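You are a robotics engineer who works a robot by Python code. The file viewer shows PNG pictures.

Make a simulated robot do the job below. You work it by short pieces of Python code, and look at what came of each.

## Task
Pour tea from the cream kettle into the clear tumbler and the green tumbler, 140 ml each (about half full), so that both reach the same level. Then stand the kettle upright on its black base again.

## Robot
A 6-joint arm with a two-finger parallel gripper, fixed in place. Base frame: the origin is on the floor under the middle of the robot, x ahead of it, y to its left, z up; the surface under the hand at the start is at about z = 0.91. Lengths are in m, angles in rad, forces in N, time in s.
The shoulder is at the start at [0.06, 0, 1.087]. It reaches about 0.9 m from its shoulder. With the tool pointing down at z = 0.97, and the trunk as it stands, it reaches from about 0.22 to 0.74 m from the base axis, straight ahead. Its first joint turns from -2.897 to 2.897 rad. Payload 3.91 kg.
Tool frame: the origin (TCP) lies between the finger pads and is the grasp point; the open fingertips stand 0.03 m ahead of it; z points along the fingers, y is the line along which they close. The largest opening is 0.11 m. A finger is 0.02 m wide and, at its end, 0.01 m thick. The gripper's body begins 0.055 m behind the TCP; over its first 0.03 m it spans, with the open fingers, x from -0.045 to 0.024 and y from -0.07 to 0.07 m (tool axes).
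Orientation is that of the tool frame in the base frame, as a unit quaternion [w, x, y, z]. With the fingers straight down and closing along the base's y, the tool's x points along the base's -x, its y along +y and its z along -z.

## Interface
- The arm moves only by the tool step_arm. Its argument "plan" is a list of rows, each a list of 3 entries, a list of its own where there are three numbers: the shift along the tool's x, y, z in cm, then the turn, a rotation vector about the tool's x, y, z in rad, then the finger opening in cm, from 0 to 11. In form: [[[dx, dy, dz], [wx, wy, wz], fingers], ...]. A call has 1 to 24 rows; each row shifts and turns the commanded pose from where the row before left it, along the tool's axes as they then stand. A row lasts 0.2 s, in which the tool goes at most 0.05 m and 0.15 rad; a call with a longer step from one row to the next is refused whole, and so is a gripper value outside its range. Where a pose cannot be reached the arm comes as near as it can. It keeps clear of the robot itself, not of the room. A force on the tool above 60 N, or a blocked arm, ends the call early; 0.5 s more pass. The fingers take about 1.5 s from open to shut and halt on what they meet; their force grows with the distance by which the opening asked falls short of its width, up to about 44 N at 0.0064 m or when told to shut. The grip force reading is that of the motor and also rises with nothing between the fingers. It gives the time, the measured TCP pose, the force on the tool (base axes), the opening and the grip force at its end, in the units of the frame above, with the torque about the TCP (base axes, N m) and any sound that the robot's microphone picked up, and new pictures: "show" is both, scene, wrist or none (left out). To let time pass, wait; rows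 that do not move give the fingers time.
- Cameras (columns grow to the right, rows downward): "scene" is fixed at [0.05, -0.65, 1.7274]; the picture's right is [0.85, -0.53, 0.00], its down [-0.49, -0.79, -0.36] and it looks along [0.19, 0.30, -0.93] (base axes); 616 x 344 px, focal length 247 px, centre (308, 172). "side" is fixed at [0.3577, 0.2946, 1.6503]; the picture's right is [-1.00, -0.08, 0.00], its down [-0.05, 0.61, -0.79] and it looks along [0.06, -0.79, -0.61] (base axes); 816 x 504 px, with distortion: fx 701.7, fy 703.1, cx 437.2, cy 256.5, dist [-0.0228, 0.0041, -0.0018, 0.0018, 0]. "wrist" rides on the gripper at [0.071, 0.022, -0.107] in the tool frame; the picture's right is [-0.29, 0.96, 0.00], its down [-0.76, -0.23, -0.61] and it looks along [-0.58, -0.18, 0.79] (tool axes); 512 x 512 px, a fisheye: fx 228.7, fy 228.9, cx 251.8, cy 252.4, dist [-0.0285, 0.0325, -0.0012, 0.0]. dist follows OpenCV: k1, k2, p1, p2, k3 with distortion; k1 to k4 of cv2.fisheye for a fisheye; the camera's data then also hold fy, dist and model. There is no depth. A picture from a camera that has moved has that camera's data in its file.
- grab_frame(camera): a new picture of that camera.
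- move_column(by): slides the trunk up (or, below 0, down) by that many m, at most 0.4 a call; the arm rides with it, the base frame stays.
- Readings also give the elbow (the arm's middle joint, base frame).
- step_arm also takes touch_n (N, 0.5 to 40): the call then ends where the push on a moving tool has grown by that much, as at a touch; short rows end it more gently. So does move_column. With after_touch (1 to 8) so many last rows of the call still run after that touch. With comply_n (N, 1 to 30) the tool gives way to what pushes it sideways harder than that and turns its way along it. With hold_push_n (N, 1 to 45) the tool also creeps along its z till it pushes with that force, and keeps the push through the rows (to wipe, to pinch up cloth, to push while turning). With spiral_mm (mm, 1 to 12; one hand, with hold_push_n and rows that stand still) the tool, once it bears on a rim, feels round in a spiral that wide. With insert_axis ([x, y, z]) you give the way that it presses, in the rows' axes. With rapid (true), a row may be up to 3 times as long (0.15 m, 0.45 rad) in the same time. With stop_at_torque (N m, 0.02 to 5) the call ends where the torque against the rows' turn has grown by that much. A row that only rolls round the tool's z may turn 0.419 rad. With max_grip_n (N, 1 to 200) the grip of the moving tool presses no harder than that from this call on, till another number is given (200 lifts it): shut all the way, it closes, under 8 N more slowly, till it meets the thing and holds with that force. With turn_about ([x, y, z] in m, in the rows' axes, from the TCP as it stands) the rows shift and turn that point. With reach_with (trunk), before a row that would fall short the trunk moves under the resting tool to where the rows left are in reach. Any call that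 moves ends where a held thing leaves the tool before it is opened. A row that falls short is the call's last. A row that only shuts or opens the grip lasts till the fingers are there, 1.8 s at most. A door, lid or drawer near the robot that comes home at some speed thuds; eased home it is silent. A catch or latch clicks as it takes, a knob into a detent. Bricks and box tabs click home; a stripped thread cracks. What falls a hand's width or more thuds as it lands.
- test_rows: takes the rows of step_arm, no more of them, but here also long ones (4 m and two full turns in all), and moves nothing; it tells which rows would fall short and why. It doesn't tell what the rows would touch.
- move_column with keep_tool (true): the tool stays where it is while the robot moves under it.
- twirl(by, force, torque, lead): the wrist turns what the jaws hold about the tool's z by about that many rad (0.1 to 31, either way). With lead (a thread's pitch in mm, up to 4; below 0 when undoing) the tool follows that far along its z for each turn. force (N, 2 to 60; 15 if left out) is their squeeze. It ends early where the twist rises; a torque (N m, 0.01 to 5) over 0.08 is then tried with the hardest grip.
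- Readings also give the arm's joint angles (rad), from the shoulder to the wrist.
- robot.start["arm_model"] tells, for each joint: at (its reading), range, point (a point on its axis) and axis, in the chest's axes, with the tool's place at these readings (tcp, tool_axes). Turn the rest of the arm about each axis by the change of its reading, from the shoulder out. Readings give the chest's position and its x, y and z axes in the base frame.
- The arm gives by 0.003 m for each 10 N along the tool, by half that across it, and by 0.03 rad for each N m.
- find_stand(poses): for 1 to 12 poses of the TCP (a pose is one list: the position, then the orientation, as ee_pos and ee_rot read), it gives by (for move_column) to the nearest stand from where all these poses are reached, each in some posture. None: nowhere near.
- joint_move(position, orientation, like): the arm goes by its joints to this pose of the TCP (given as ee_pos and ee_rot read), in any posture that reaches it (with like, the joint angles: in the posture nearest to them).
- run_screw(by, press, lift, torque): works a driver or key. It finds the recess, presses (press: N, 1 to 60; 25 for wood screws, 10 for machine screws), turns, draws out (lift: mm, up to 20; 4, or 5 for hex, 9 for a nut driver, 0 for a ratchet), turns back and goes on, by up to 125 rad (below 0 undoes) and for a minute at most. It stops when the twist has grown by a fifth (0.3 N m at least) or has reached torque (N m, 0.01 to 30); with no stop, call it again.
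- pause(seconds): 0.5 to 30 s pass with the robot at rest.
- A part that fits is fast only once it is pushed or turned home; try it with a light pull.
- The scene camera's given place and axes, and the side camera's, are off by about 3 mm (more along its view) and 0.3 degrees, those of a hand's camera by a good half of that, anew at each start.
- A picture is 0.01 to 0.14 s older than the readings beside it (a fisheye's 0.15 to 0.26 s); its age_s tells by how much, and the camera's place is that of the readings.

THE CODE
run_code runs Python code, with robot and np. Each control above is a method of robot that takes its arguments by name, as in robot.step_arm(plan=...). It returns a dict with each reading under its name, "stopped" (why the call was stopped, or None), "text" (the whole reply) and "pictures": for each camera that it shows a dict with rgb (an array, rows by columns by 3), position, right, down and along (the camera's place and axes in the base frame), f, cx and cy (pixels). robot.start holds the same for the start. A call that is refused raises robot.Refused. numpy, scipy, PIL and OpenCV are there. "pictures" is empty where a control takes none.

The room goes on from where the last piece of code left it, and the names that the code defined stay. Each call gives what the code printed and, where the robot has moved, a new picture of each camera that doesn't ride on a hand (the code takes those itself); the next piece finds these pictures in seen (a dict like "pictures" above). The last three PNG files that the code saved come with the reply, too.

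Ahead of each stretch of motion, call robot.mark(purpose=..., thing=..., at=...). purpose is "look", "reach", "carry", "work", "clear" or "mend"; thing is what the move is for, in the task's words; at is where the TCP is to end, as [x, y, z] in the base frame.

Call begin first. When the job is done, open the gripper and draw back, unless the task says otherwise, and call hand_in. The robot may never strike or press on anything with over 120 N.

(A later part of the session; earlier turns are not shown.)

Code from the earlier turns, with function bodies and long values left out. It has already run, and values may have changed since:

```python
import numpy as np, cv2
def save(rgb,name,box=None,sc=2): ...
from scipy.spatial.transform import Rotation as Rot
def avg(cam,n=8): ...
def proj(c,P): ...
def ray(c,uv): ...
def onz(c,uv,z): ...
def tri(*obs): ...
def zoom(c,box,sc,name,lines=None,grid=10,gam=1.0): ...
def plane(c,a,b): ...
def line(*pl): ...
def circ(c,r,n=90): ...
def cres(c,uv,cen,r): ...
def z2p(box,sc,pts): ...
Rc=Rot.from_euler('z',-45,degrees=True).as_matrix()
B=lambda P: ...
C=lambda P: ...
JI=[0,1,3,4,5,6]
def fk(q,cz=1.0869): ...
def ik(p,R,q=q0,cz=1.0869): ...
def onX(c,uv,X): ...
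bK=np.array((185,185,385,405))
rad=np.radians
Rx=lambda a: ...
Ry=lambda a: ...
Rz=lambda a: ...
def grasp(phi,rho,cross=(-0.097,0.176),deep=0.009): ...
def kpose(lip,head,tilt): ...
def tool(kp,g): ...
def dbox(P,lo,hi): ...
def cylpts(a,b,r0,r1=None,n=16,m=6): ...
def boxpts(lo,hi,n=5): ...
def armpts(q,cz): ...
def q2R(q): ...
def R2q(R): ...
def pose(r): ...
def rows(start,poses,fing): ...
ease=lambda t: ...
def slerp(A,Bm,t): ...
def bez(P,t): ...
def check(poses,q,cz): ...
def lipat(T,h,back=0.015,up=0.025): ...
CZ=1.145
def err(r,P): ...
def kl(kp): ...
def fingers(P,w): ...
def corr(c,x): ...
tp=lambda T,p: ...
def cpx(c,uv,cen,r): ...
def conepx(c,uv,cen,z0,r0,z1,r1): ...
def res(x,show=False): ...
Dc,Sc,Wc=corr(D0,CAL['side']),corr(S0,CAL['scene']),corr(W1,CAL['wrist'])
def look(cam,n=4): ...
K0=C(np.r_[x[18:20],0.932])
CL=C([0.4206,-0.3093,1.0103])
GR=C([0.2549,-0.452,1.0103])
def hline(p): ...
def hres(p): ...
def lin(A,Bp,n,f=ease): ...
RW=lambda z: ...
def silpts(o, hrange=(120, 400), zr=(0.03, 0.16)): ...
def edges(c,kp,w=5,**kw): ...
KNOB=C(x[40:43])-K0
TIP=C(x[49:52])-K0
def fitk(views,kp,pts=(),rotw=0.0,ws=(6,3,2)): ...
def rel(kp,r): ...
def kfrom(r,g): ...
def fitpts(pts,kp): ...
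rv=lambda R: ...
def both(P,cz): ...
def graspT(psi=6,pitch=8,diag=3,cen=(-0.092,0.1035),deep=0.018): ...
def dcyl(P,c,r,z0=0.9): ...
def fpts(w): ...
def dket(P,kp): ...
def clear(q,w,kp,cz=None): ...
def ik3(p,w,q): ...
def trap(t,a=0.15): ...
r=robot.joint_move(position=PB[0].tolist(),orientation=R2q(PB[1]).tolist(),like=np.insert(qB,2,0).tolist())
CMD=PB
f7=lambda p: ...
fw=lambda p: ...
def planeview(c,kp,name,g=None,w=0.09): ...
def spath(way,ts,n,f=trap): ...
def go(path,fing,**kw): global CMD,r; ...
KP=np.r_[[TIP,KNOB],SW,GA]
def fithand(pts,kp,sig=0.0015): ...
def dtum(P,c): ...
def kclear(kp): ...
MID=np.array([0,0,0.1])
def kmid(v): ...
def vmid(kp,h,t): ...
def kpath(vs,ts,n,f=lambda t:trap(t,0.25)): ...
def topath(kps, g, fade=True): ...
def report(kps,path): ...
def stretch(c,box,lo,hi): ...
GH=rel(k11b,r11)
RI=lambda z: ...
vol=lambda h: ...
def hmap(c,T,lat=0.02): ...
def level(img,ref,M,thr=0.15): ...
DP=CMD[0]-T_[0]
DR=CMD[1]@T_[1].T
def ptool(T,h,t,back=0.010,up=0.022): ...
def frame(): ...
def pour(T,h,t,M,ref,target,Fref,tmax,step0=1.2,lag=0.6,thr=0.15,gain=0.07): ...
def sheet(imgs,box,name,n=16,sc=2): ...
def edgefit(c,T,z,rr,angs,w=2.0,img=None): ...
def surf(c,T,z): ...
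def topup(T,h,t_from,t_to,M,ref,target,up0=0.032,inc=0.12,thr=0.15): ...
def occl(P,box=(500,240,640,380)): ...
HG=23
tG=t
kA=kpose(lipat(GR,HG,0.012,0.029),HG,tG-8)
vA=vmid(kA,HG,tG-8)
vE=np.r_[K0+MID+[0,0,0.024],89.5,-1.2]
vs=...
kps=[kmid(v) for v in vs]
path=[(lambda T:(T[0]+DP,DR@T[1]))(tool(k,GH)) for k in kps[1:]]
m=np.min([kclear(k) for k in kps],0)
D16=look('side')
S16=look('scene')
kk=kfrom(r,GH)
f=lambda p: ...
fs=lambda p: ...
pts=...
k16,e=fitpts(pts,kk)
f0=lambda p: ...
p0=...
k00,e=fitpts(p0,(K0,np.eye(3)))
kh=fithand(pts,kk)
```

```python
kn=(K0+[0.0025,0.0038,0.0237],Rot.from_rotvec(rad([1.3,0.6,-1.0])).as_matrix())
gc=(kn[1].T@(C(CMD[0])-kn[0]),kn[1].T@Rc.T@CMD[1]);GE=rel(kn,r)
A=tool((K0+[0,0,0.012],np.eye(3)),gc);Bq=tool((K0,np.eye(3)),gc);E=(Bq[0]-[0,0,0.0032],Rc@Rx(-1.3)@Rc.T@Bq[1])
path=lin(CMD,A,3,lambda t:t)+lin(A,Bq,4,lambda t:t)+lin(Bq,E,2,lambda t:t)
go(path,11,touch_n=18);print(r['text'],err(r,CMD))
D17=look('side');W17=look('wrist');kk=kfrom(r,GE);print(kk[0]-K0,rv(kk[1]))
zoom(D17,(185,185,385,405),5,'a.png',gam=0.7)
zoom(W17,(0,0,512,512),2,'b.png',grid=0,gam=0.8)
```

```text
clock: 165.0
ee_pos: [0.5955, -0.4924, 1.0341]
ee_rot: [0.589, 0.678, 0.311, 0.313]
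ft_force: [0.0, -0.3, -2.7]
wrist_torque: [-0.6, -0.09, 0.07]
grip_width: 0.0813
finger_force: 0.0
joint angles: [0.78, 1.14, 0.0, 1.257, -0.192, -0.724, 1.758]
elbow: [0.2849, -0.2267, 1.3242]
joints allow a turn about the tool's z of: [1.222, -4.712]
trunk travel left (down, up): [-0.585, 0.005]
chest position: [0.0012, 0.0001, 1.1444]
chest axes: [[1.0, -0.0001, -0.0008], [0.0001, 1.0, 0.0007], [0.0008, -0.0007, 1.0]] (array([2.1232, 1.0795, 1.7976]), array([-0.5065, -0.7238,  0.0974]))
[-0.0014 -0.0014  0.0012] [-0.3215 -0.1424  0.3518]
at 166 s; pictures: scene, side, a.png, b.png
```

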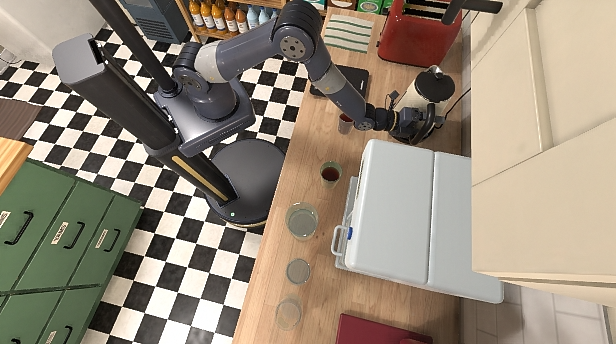

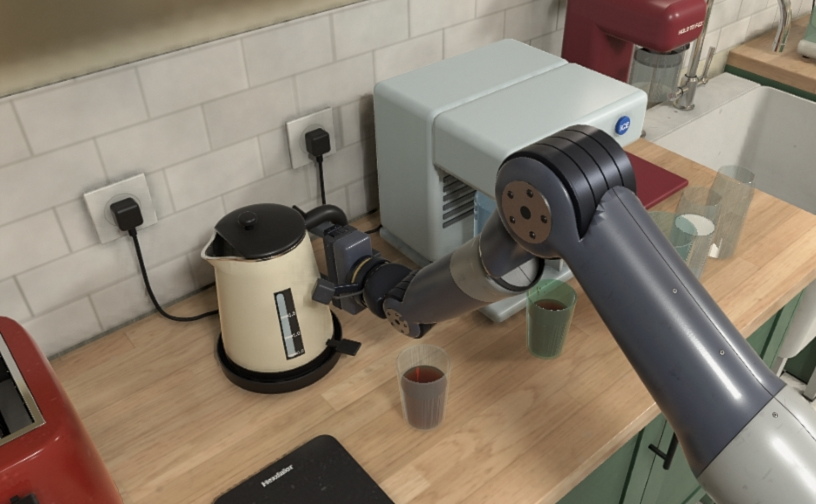

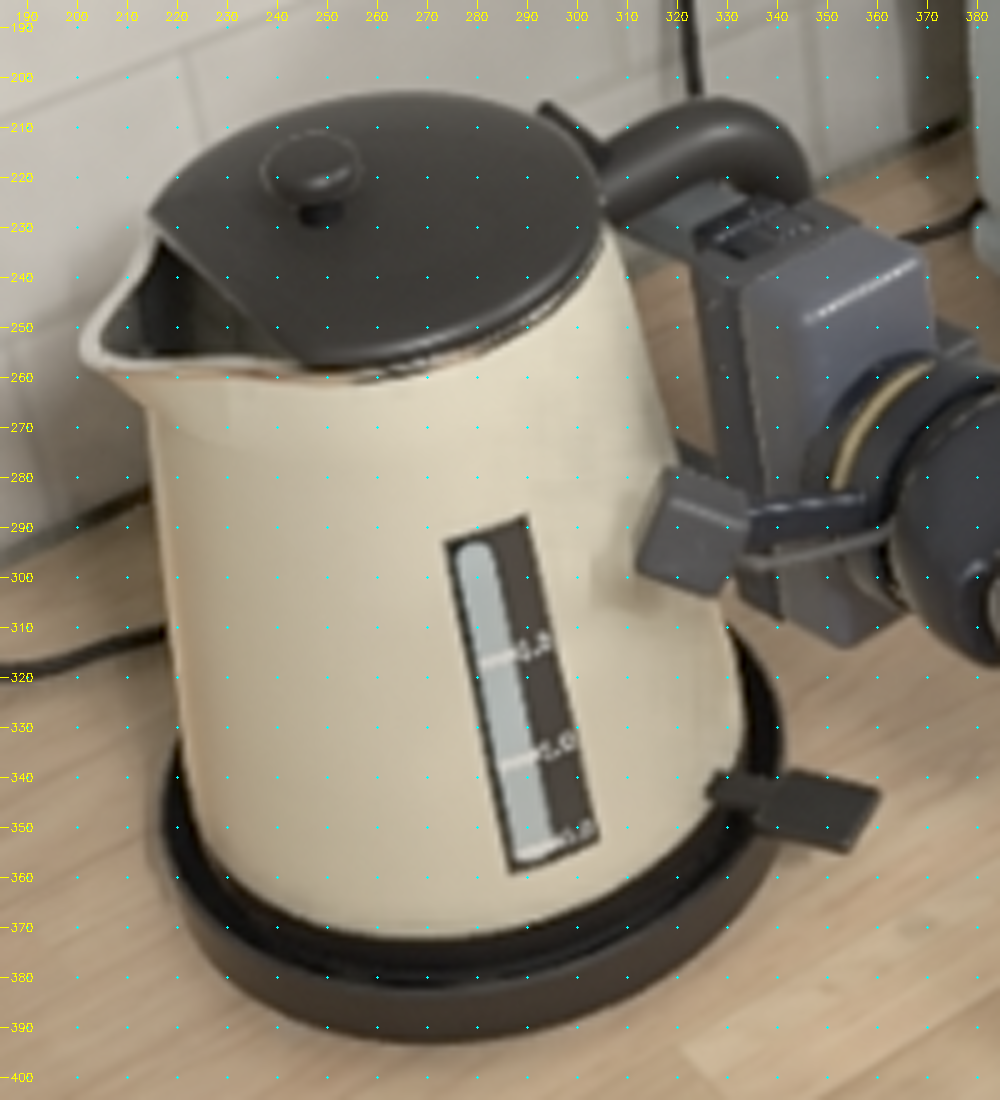

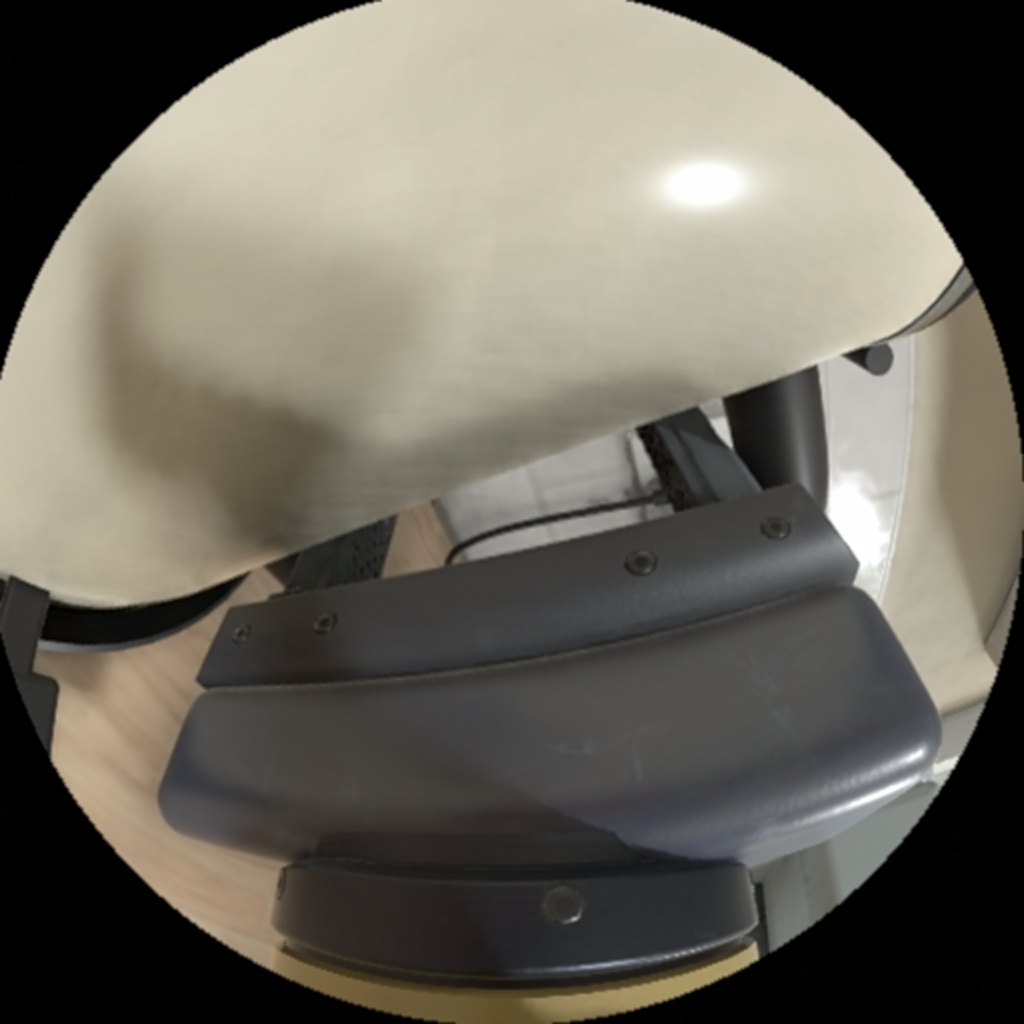

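```python
KK=(K0,np.eye(3))
Pa=tool(KK,graspT(psi=6.5,pitch=9,cen=(-0.0905,0.105),deep=0.016))
way=[Pa,tool(KK,graspT(psi=12,pitch=11,deep=-0.018,cen=(-0.0915,0.107))),tool(KK,graspT(psi=17,pitch=14,deep=-0.05,cen=(-0.088,0.11))),
     (B([0.665,0.048,1.10]),tool(KK,graspT(psi=17,pitch=17))[1]),(B([0.60,0.04,1.19]),tool(KK,graspT(psi=14,pitch=18))[1])]
path=lin(CMD,Pa,4)+spath(way,[0,0.24,0.44,0.7,1],18,lambda t:trap(t,0.25));fg=np.r_[[5]*16,np.linspace(6,11,6)]
q=np.array(r['joint angles'])[JI];cl_=[]
for P,f_ in zip(path,fg):
    q=ik(*P,q,CZ)[0];cl_.append(clear(q,f_/100,KK));print(C(P[0]).round(3),q[3:].round(2),cl_[-1].round(3))
m=np.min(cl_,0);tr=robot.test_rows(plan=rows(CMD,path,fg))['text'];print(m,tr)
assert m[1]>0.011 and np.min(cl_[3:],0)[4:6].min()>0.003 and 'every row' in tr
robot.mark(purpose='clear',thing='cream kettle',at=path[-1][0].tolist())
go([CMD],5);print(r['stopped'],r['grip_width'],r['ft_force'],r['wrist_torque'])
assert r['grip_width']<0.06
go(path,fg);print(r['text'])
D18=look('side',8);S18=look('scene',8);W18=look('wrist')
zoom(D18,(185,165,765,445),2.5,'a.png',grid=0)
zoom(S18,(250,50,480,335),4,'b.png',grid=0)
zoom(D18,(470,255,630,400),7,'c.png',grid=0)
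print(surf(D18,GR,0.066)[1],surf(D18,CL,0.066)[1])
```

```text
[0.767 0.072 1.033] [-0.19 -0.71  1.77] [0.108 0.013 0.115 0.277 0.002 0.01  0.026]
[0.766 0.071 1.033] [-0.19 -0.69  1.76] [0.108 0.016 0.116 0.278 0.003 0.01  0.027]
[0.765 0.07  1.034] [-0.18 -0.68  1.75] [0.108 0.019 0.117 0.278 0.003 0.009 0.028]
[0.764 0.07  1.035] [-0.18 -0.68  1.75] [0.109 0.02  0.117 0.278 0.004 0.009 0.029]
[0.763 0.07  1.035] [-0.19 -0.68  1.75] [0.108 0.02  0.116 0.277 0.004 0.009 0.029]
[0.76  0.069 1.036] [-0.21 -0.68  1.77] [0.105 0.02  0.113 0.274 0.004 0.008 0.03 ]
[0.755 0.068 1.037] [-0.24 -0.69  1.79] [0.101 0.021 0.109 0.268 0.005 0.007 0.031]
[0.747 0.067 1.039] [-0.29 -0.7   1.82] [0.096 0.023 0.104 0.26  0.005 0.008 0.032]
[0.737 0.065 1.041] [-0.36 -0.72  1.86] [0.088 0.026 0.098 0.25  0.005 0.006 0.034]
[0.726 0.062 1.044] [-0.44 -0.73  1.91] [0.08  0.029 0.092 0.239 0.007 0.007 0.036]
[0.715 0.059 1.047] [-0.53 -0.73  1.96] [0.073 0.037 0.09  0.228 0.011 0.008 0.042]
[0.704 0.057 1.052] [-0.61 -0.73  2.  ] [0.068 0.035 0.092 0.219 0.017 0.009 0.053]
[0.694 0.054 1.061] [-0.66 -0.72  2.04] [0.067 0.029 0.101 0.215 0.024 0.01  0.067]
[0.684 0.052 1.073] [-0.69 -0.7   2.07] [0.069 0.03  0.11  0.215 0.031 0.013 0.084]
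[0.674 0.049 1.088] [-0.72 -0.68  2.09] [0.075 0.039 0.113 0.218 0.038 0.024 0.103]
[0.661 0.047 1.106] [-0.73 -0.65  2.12] [0.081 0.052 0.115 0.224 0.047 0.041 0.121]
[0.646 0.045 1.126] [-0.75 -0.62  2.15] [0.082 0.066 0.122 0.233 0.06  0.064 0.134]
[0.631 0.043 1.148] [-0.78 -0.59  2.18] [0.083 0.084 0.135 0.246 0.08  0.086 0.15 ]
[0.618 0.042 1.166] [-0.81 -0.56  2.22] [0.085 0.102 0.147 0.258 0.096 0.103 0.165]
[0.608 0.041 1.179] [-0.83 -0.54  2.25] [0.088 0.115 0.157 0.268 0.106 0.115 0.175]
[0.602 0.04  1.187] [-0.85 -0.52  2.28] [0.089 0.121 0.162 0.269 0.112 0.123 0.18 ]
[0.6  0.04 1.19] [-0.86 -0.52  2.28] [0.09  0.119 0.164 0.27  0.115 0.126 0.179]
[0.0667 0.013  0.0895 0.2145 0.0018 0.0059 0.0255] every row is in reach
None 0.0507 [0.4, 0.1, -0.6] [0.04, 0.01, 0.01]
clock: 173.8
ee_pos: [0.4524, -0.399, 1.189]
ee_rot: [0.507, 0.706, 0.385, 0.311]
ft_force: [-0.3, 0.3, 0.2]
wrist_torque: [0.0, -0.01, 0.02]
grip_width: 0.11
finger_force: 0.0
joint angles: [0.932, 0.452, 0.0, 1.803, -0.859, -0.527, 2.281]
elbow: [0.1395, -0.1074, 1.4886]
joints allow a turn about the tool's z of: [0.698, -5.236]
trunk travel left (down, up): [-0.585, 0.005]
chest position: [0.0007, 0.0006, 1.1442]
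chest axes: [[1.0, 0.0, -0.0003], [0.0, 1.0, 0.0003], [0.0003, -0.0003, 1.0]]
[(0.028, np.float64(68.1)), (0.029, np.float64(67.2)), (0.03, np.float64(66.2))] [(0.028, np.float64(67.4)), (0.029, np.float64(66.2)), (0.03, np.float64(65.1))]
at 174 s; pictures: scene, side, a.png, b.png, c.png
```

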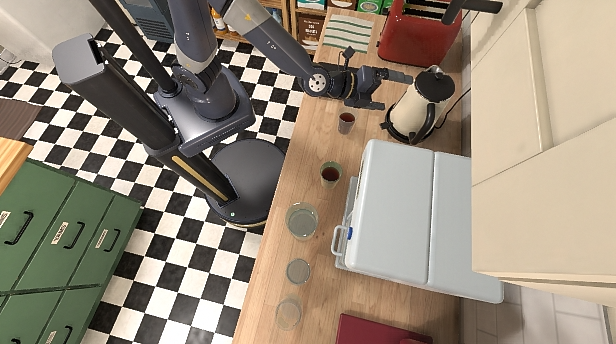

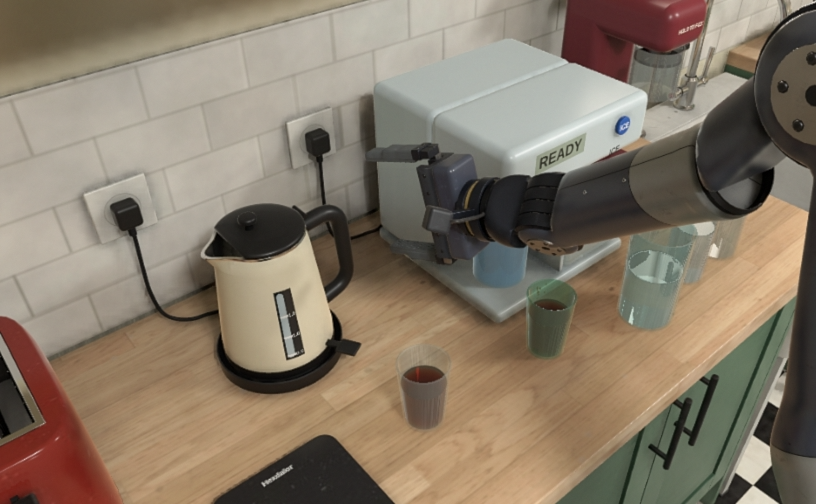

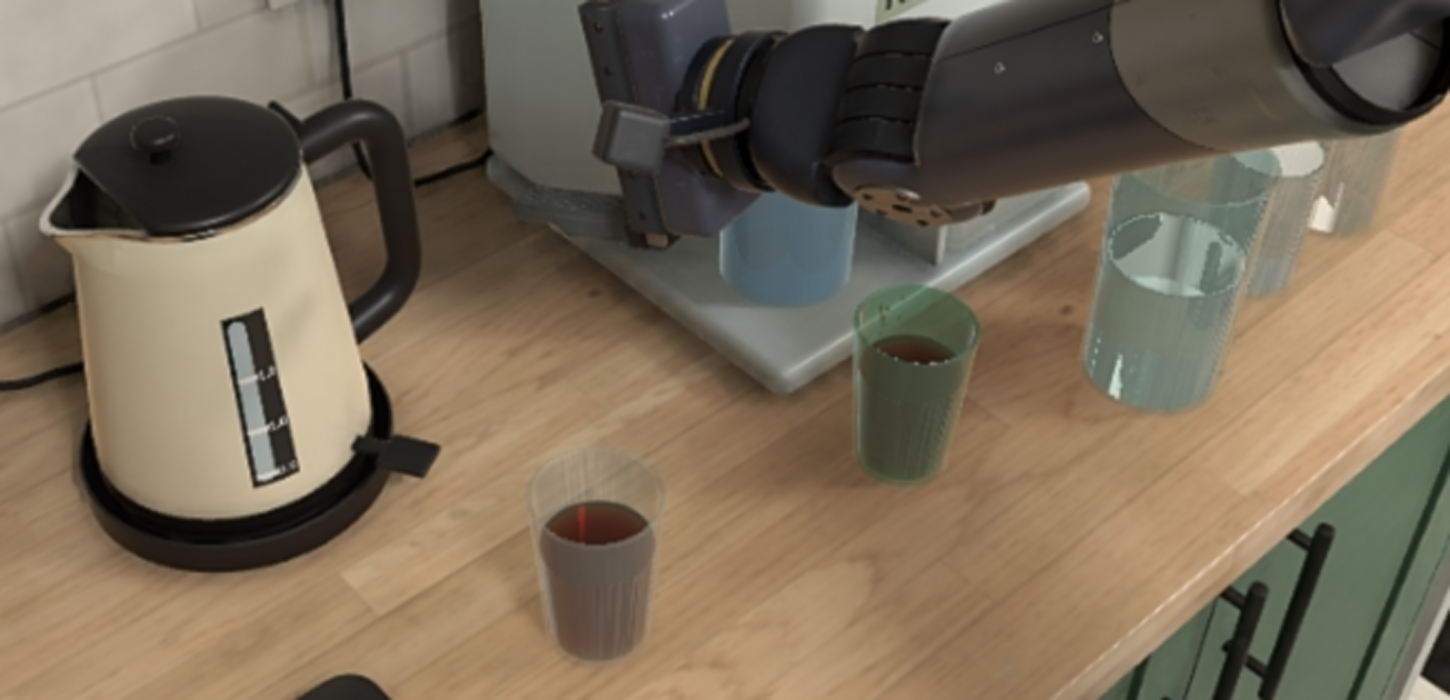

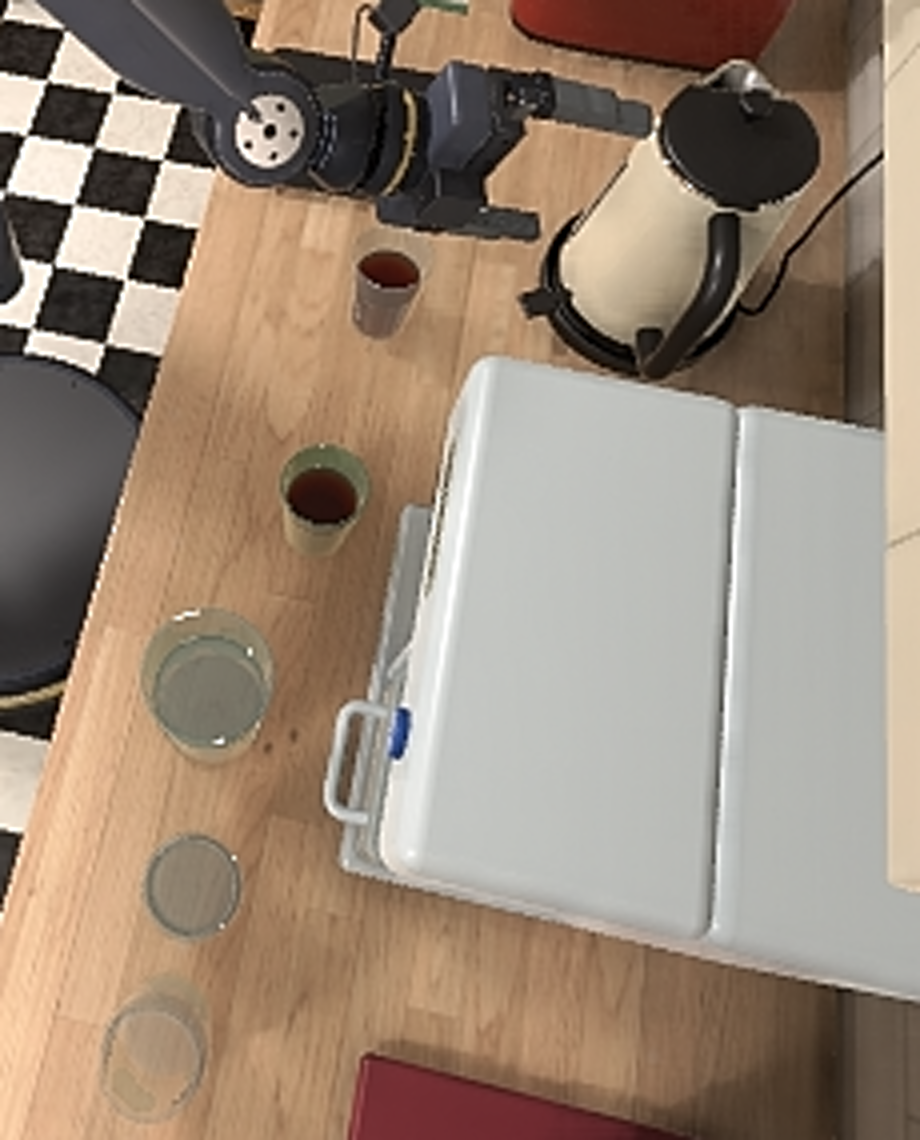

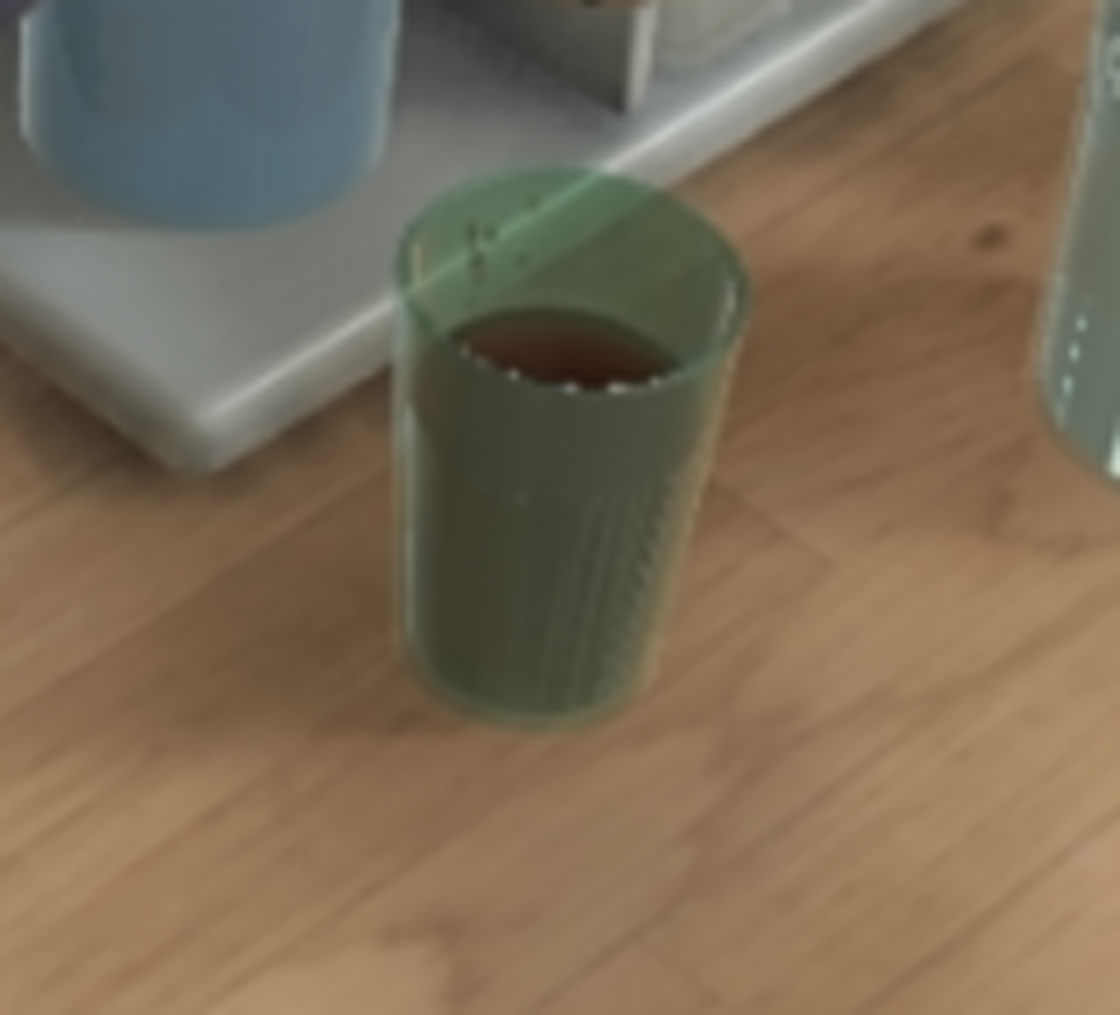

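Request:
hand_in()

```text
Handed in.
```

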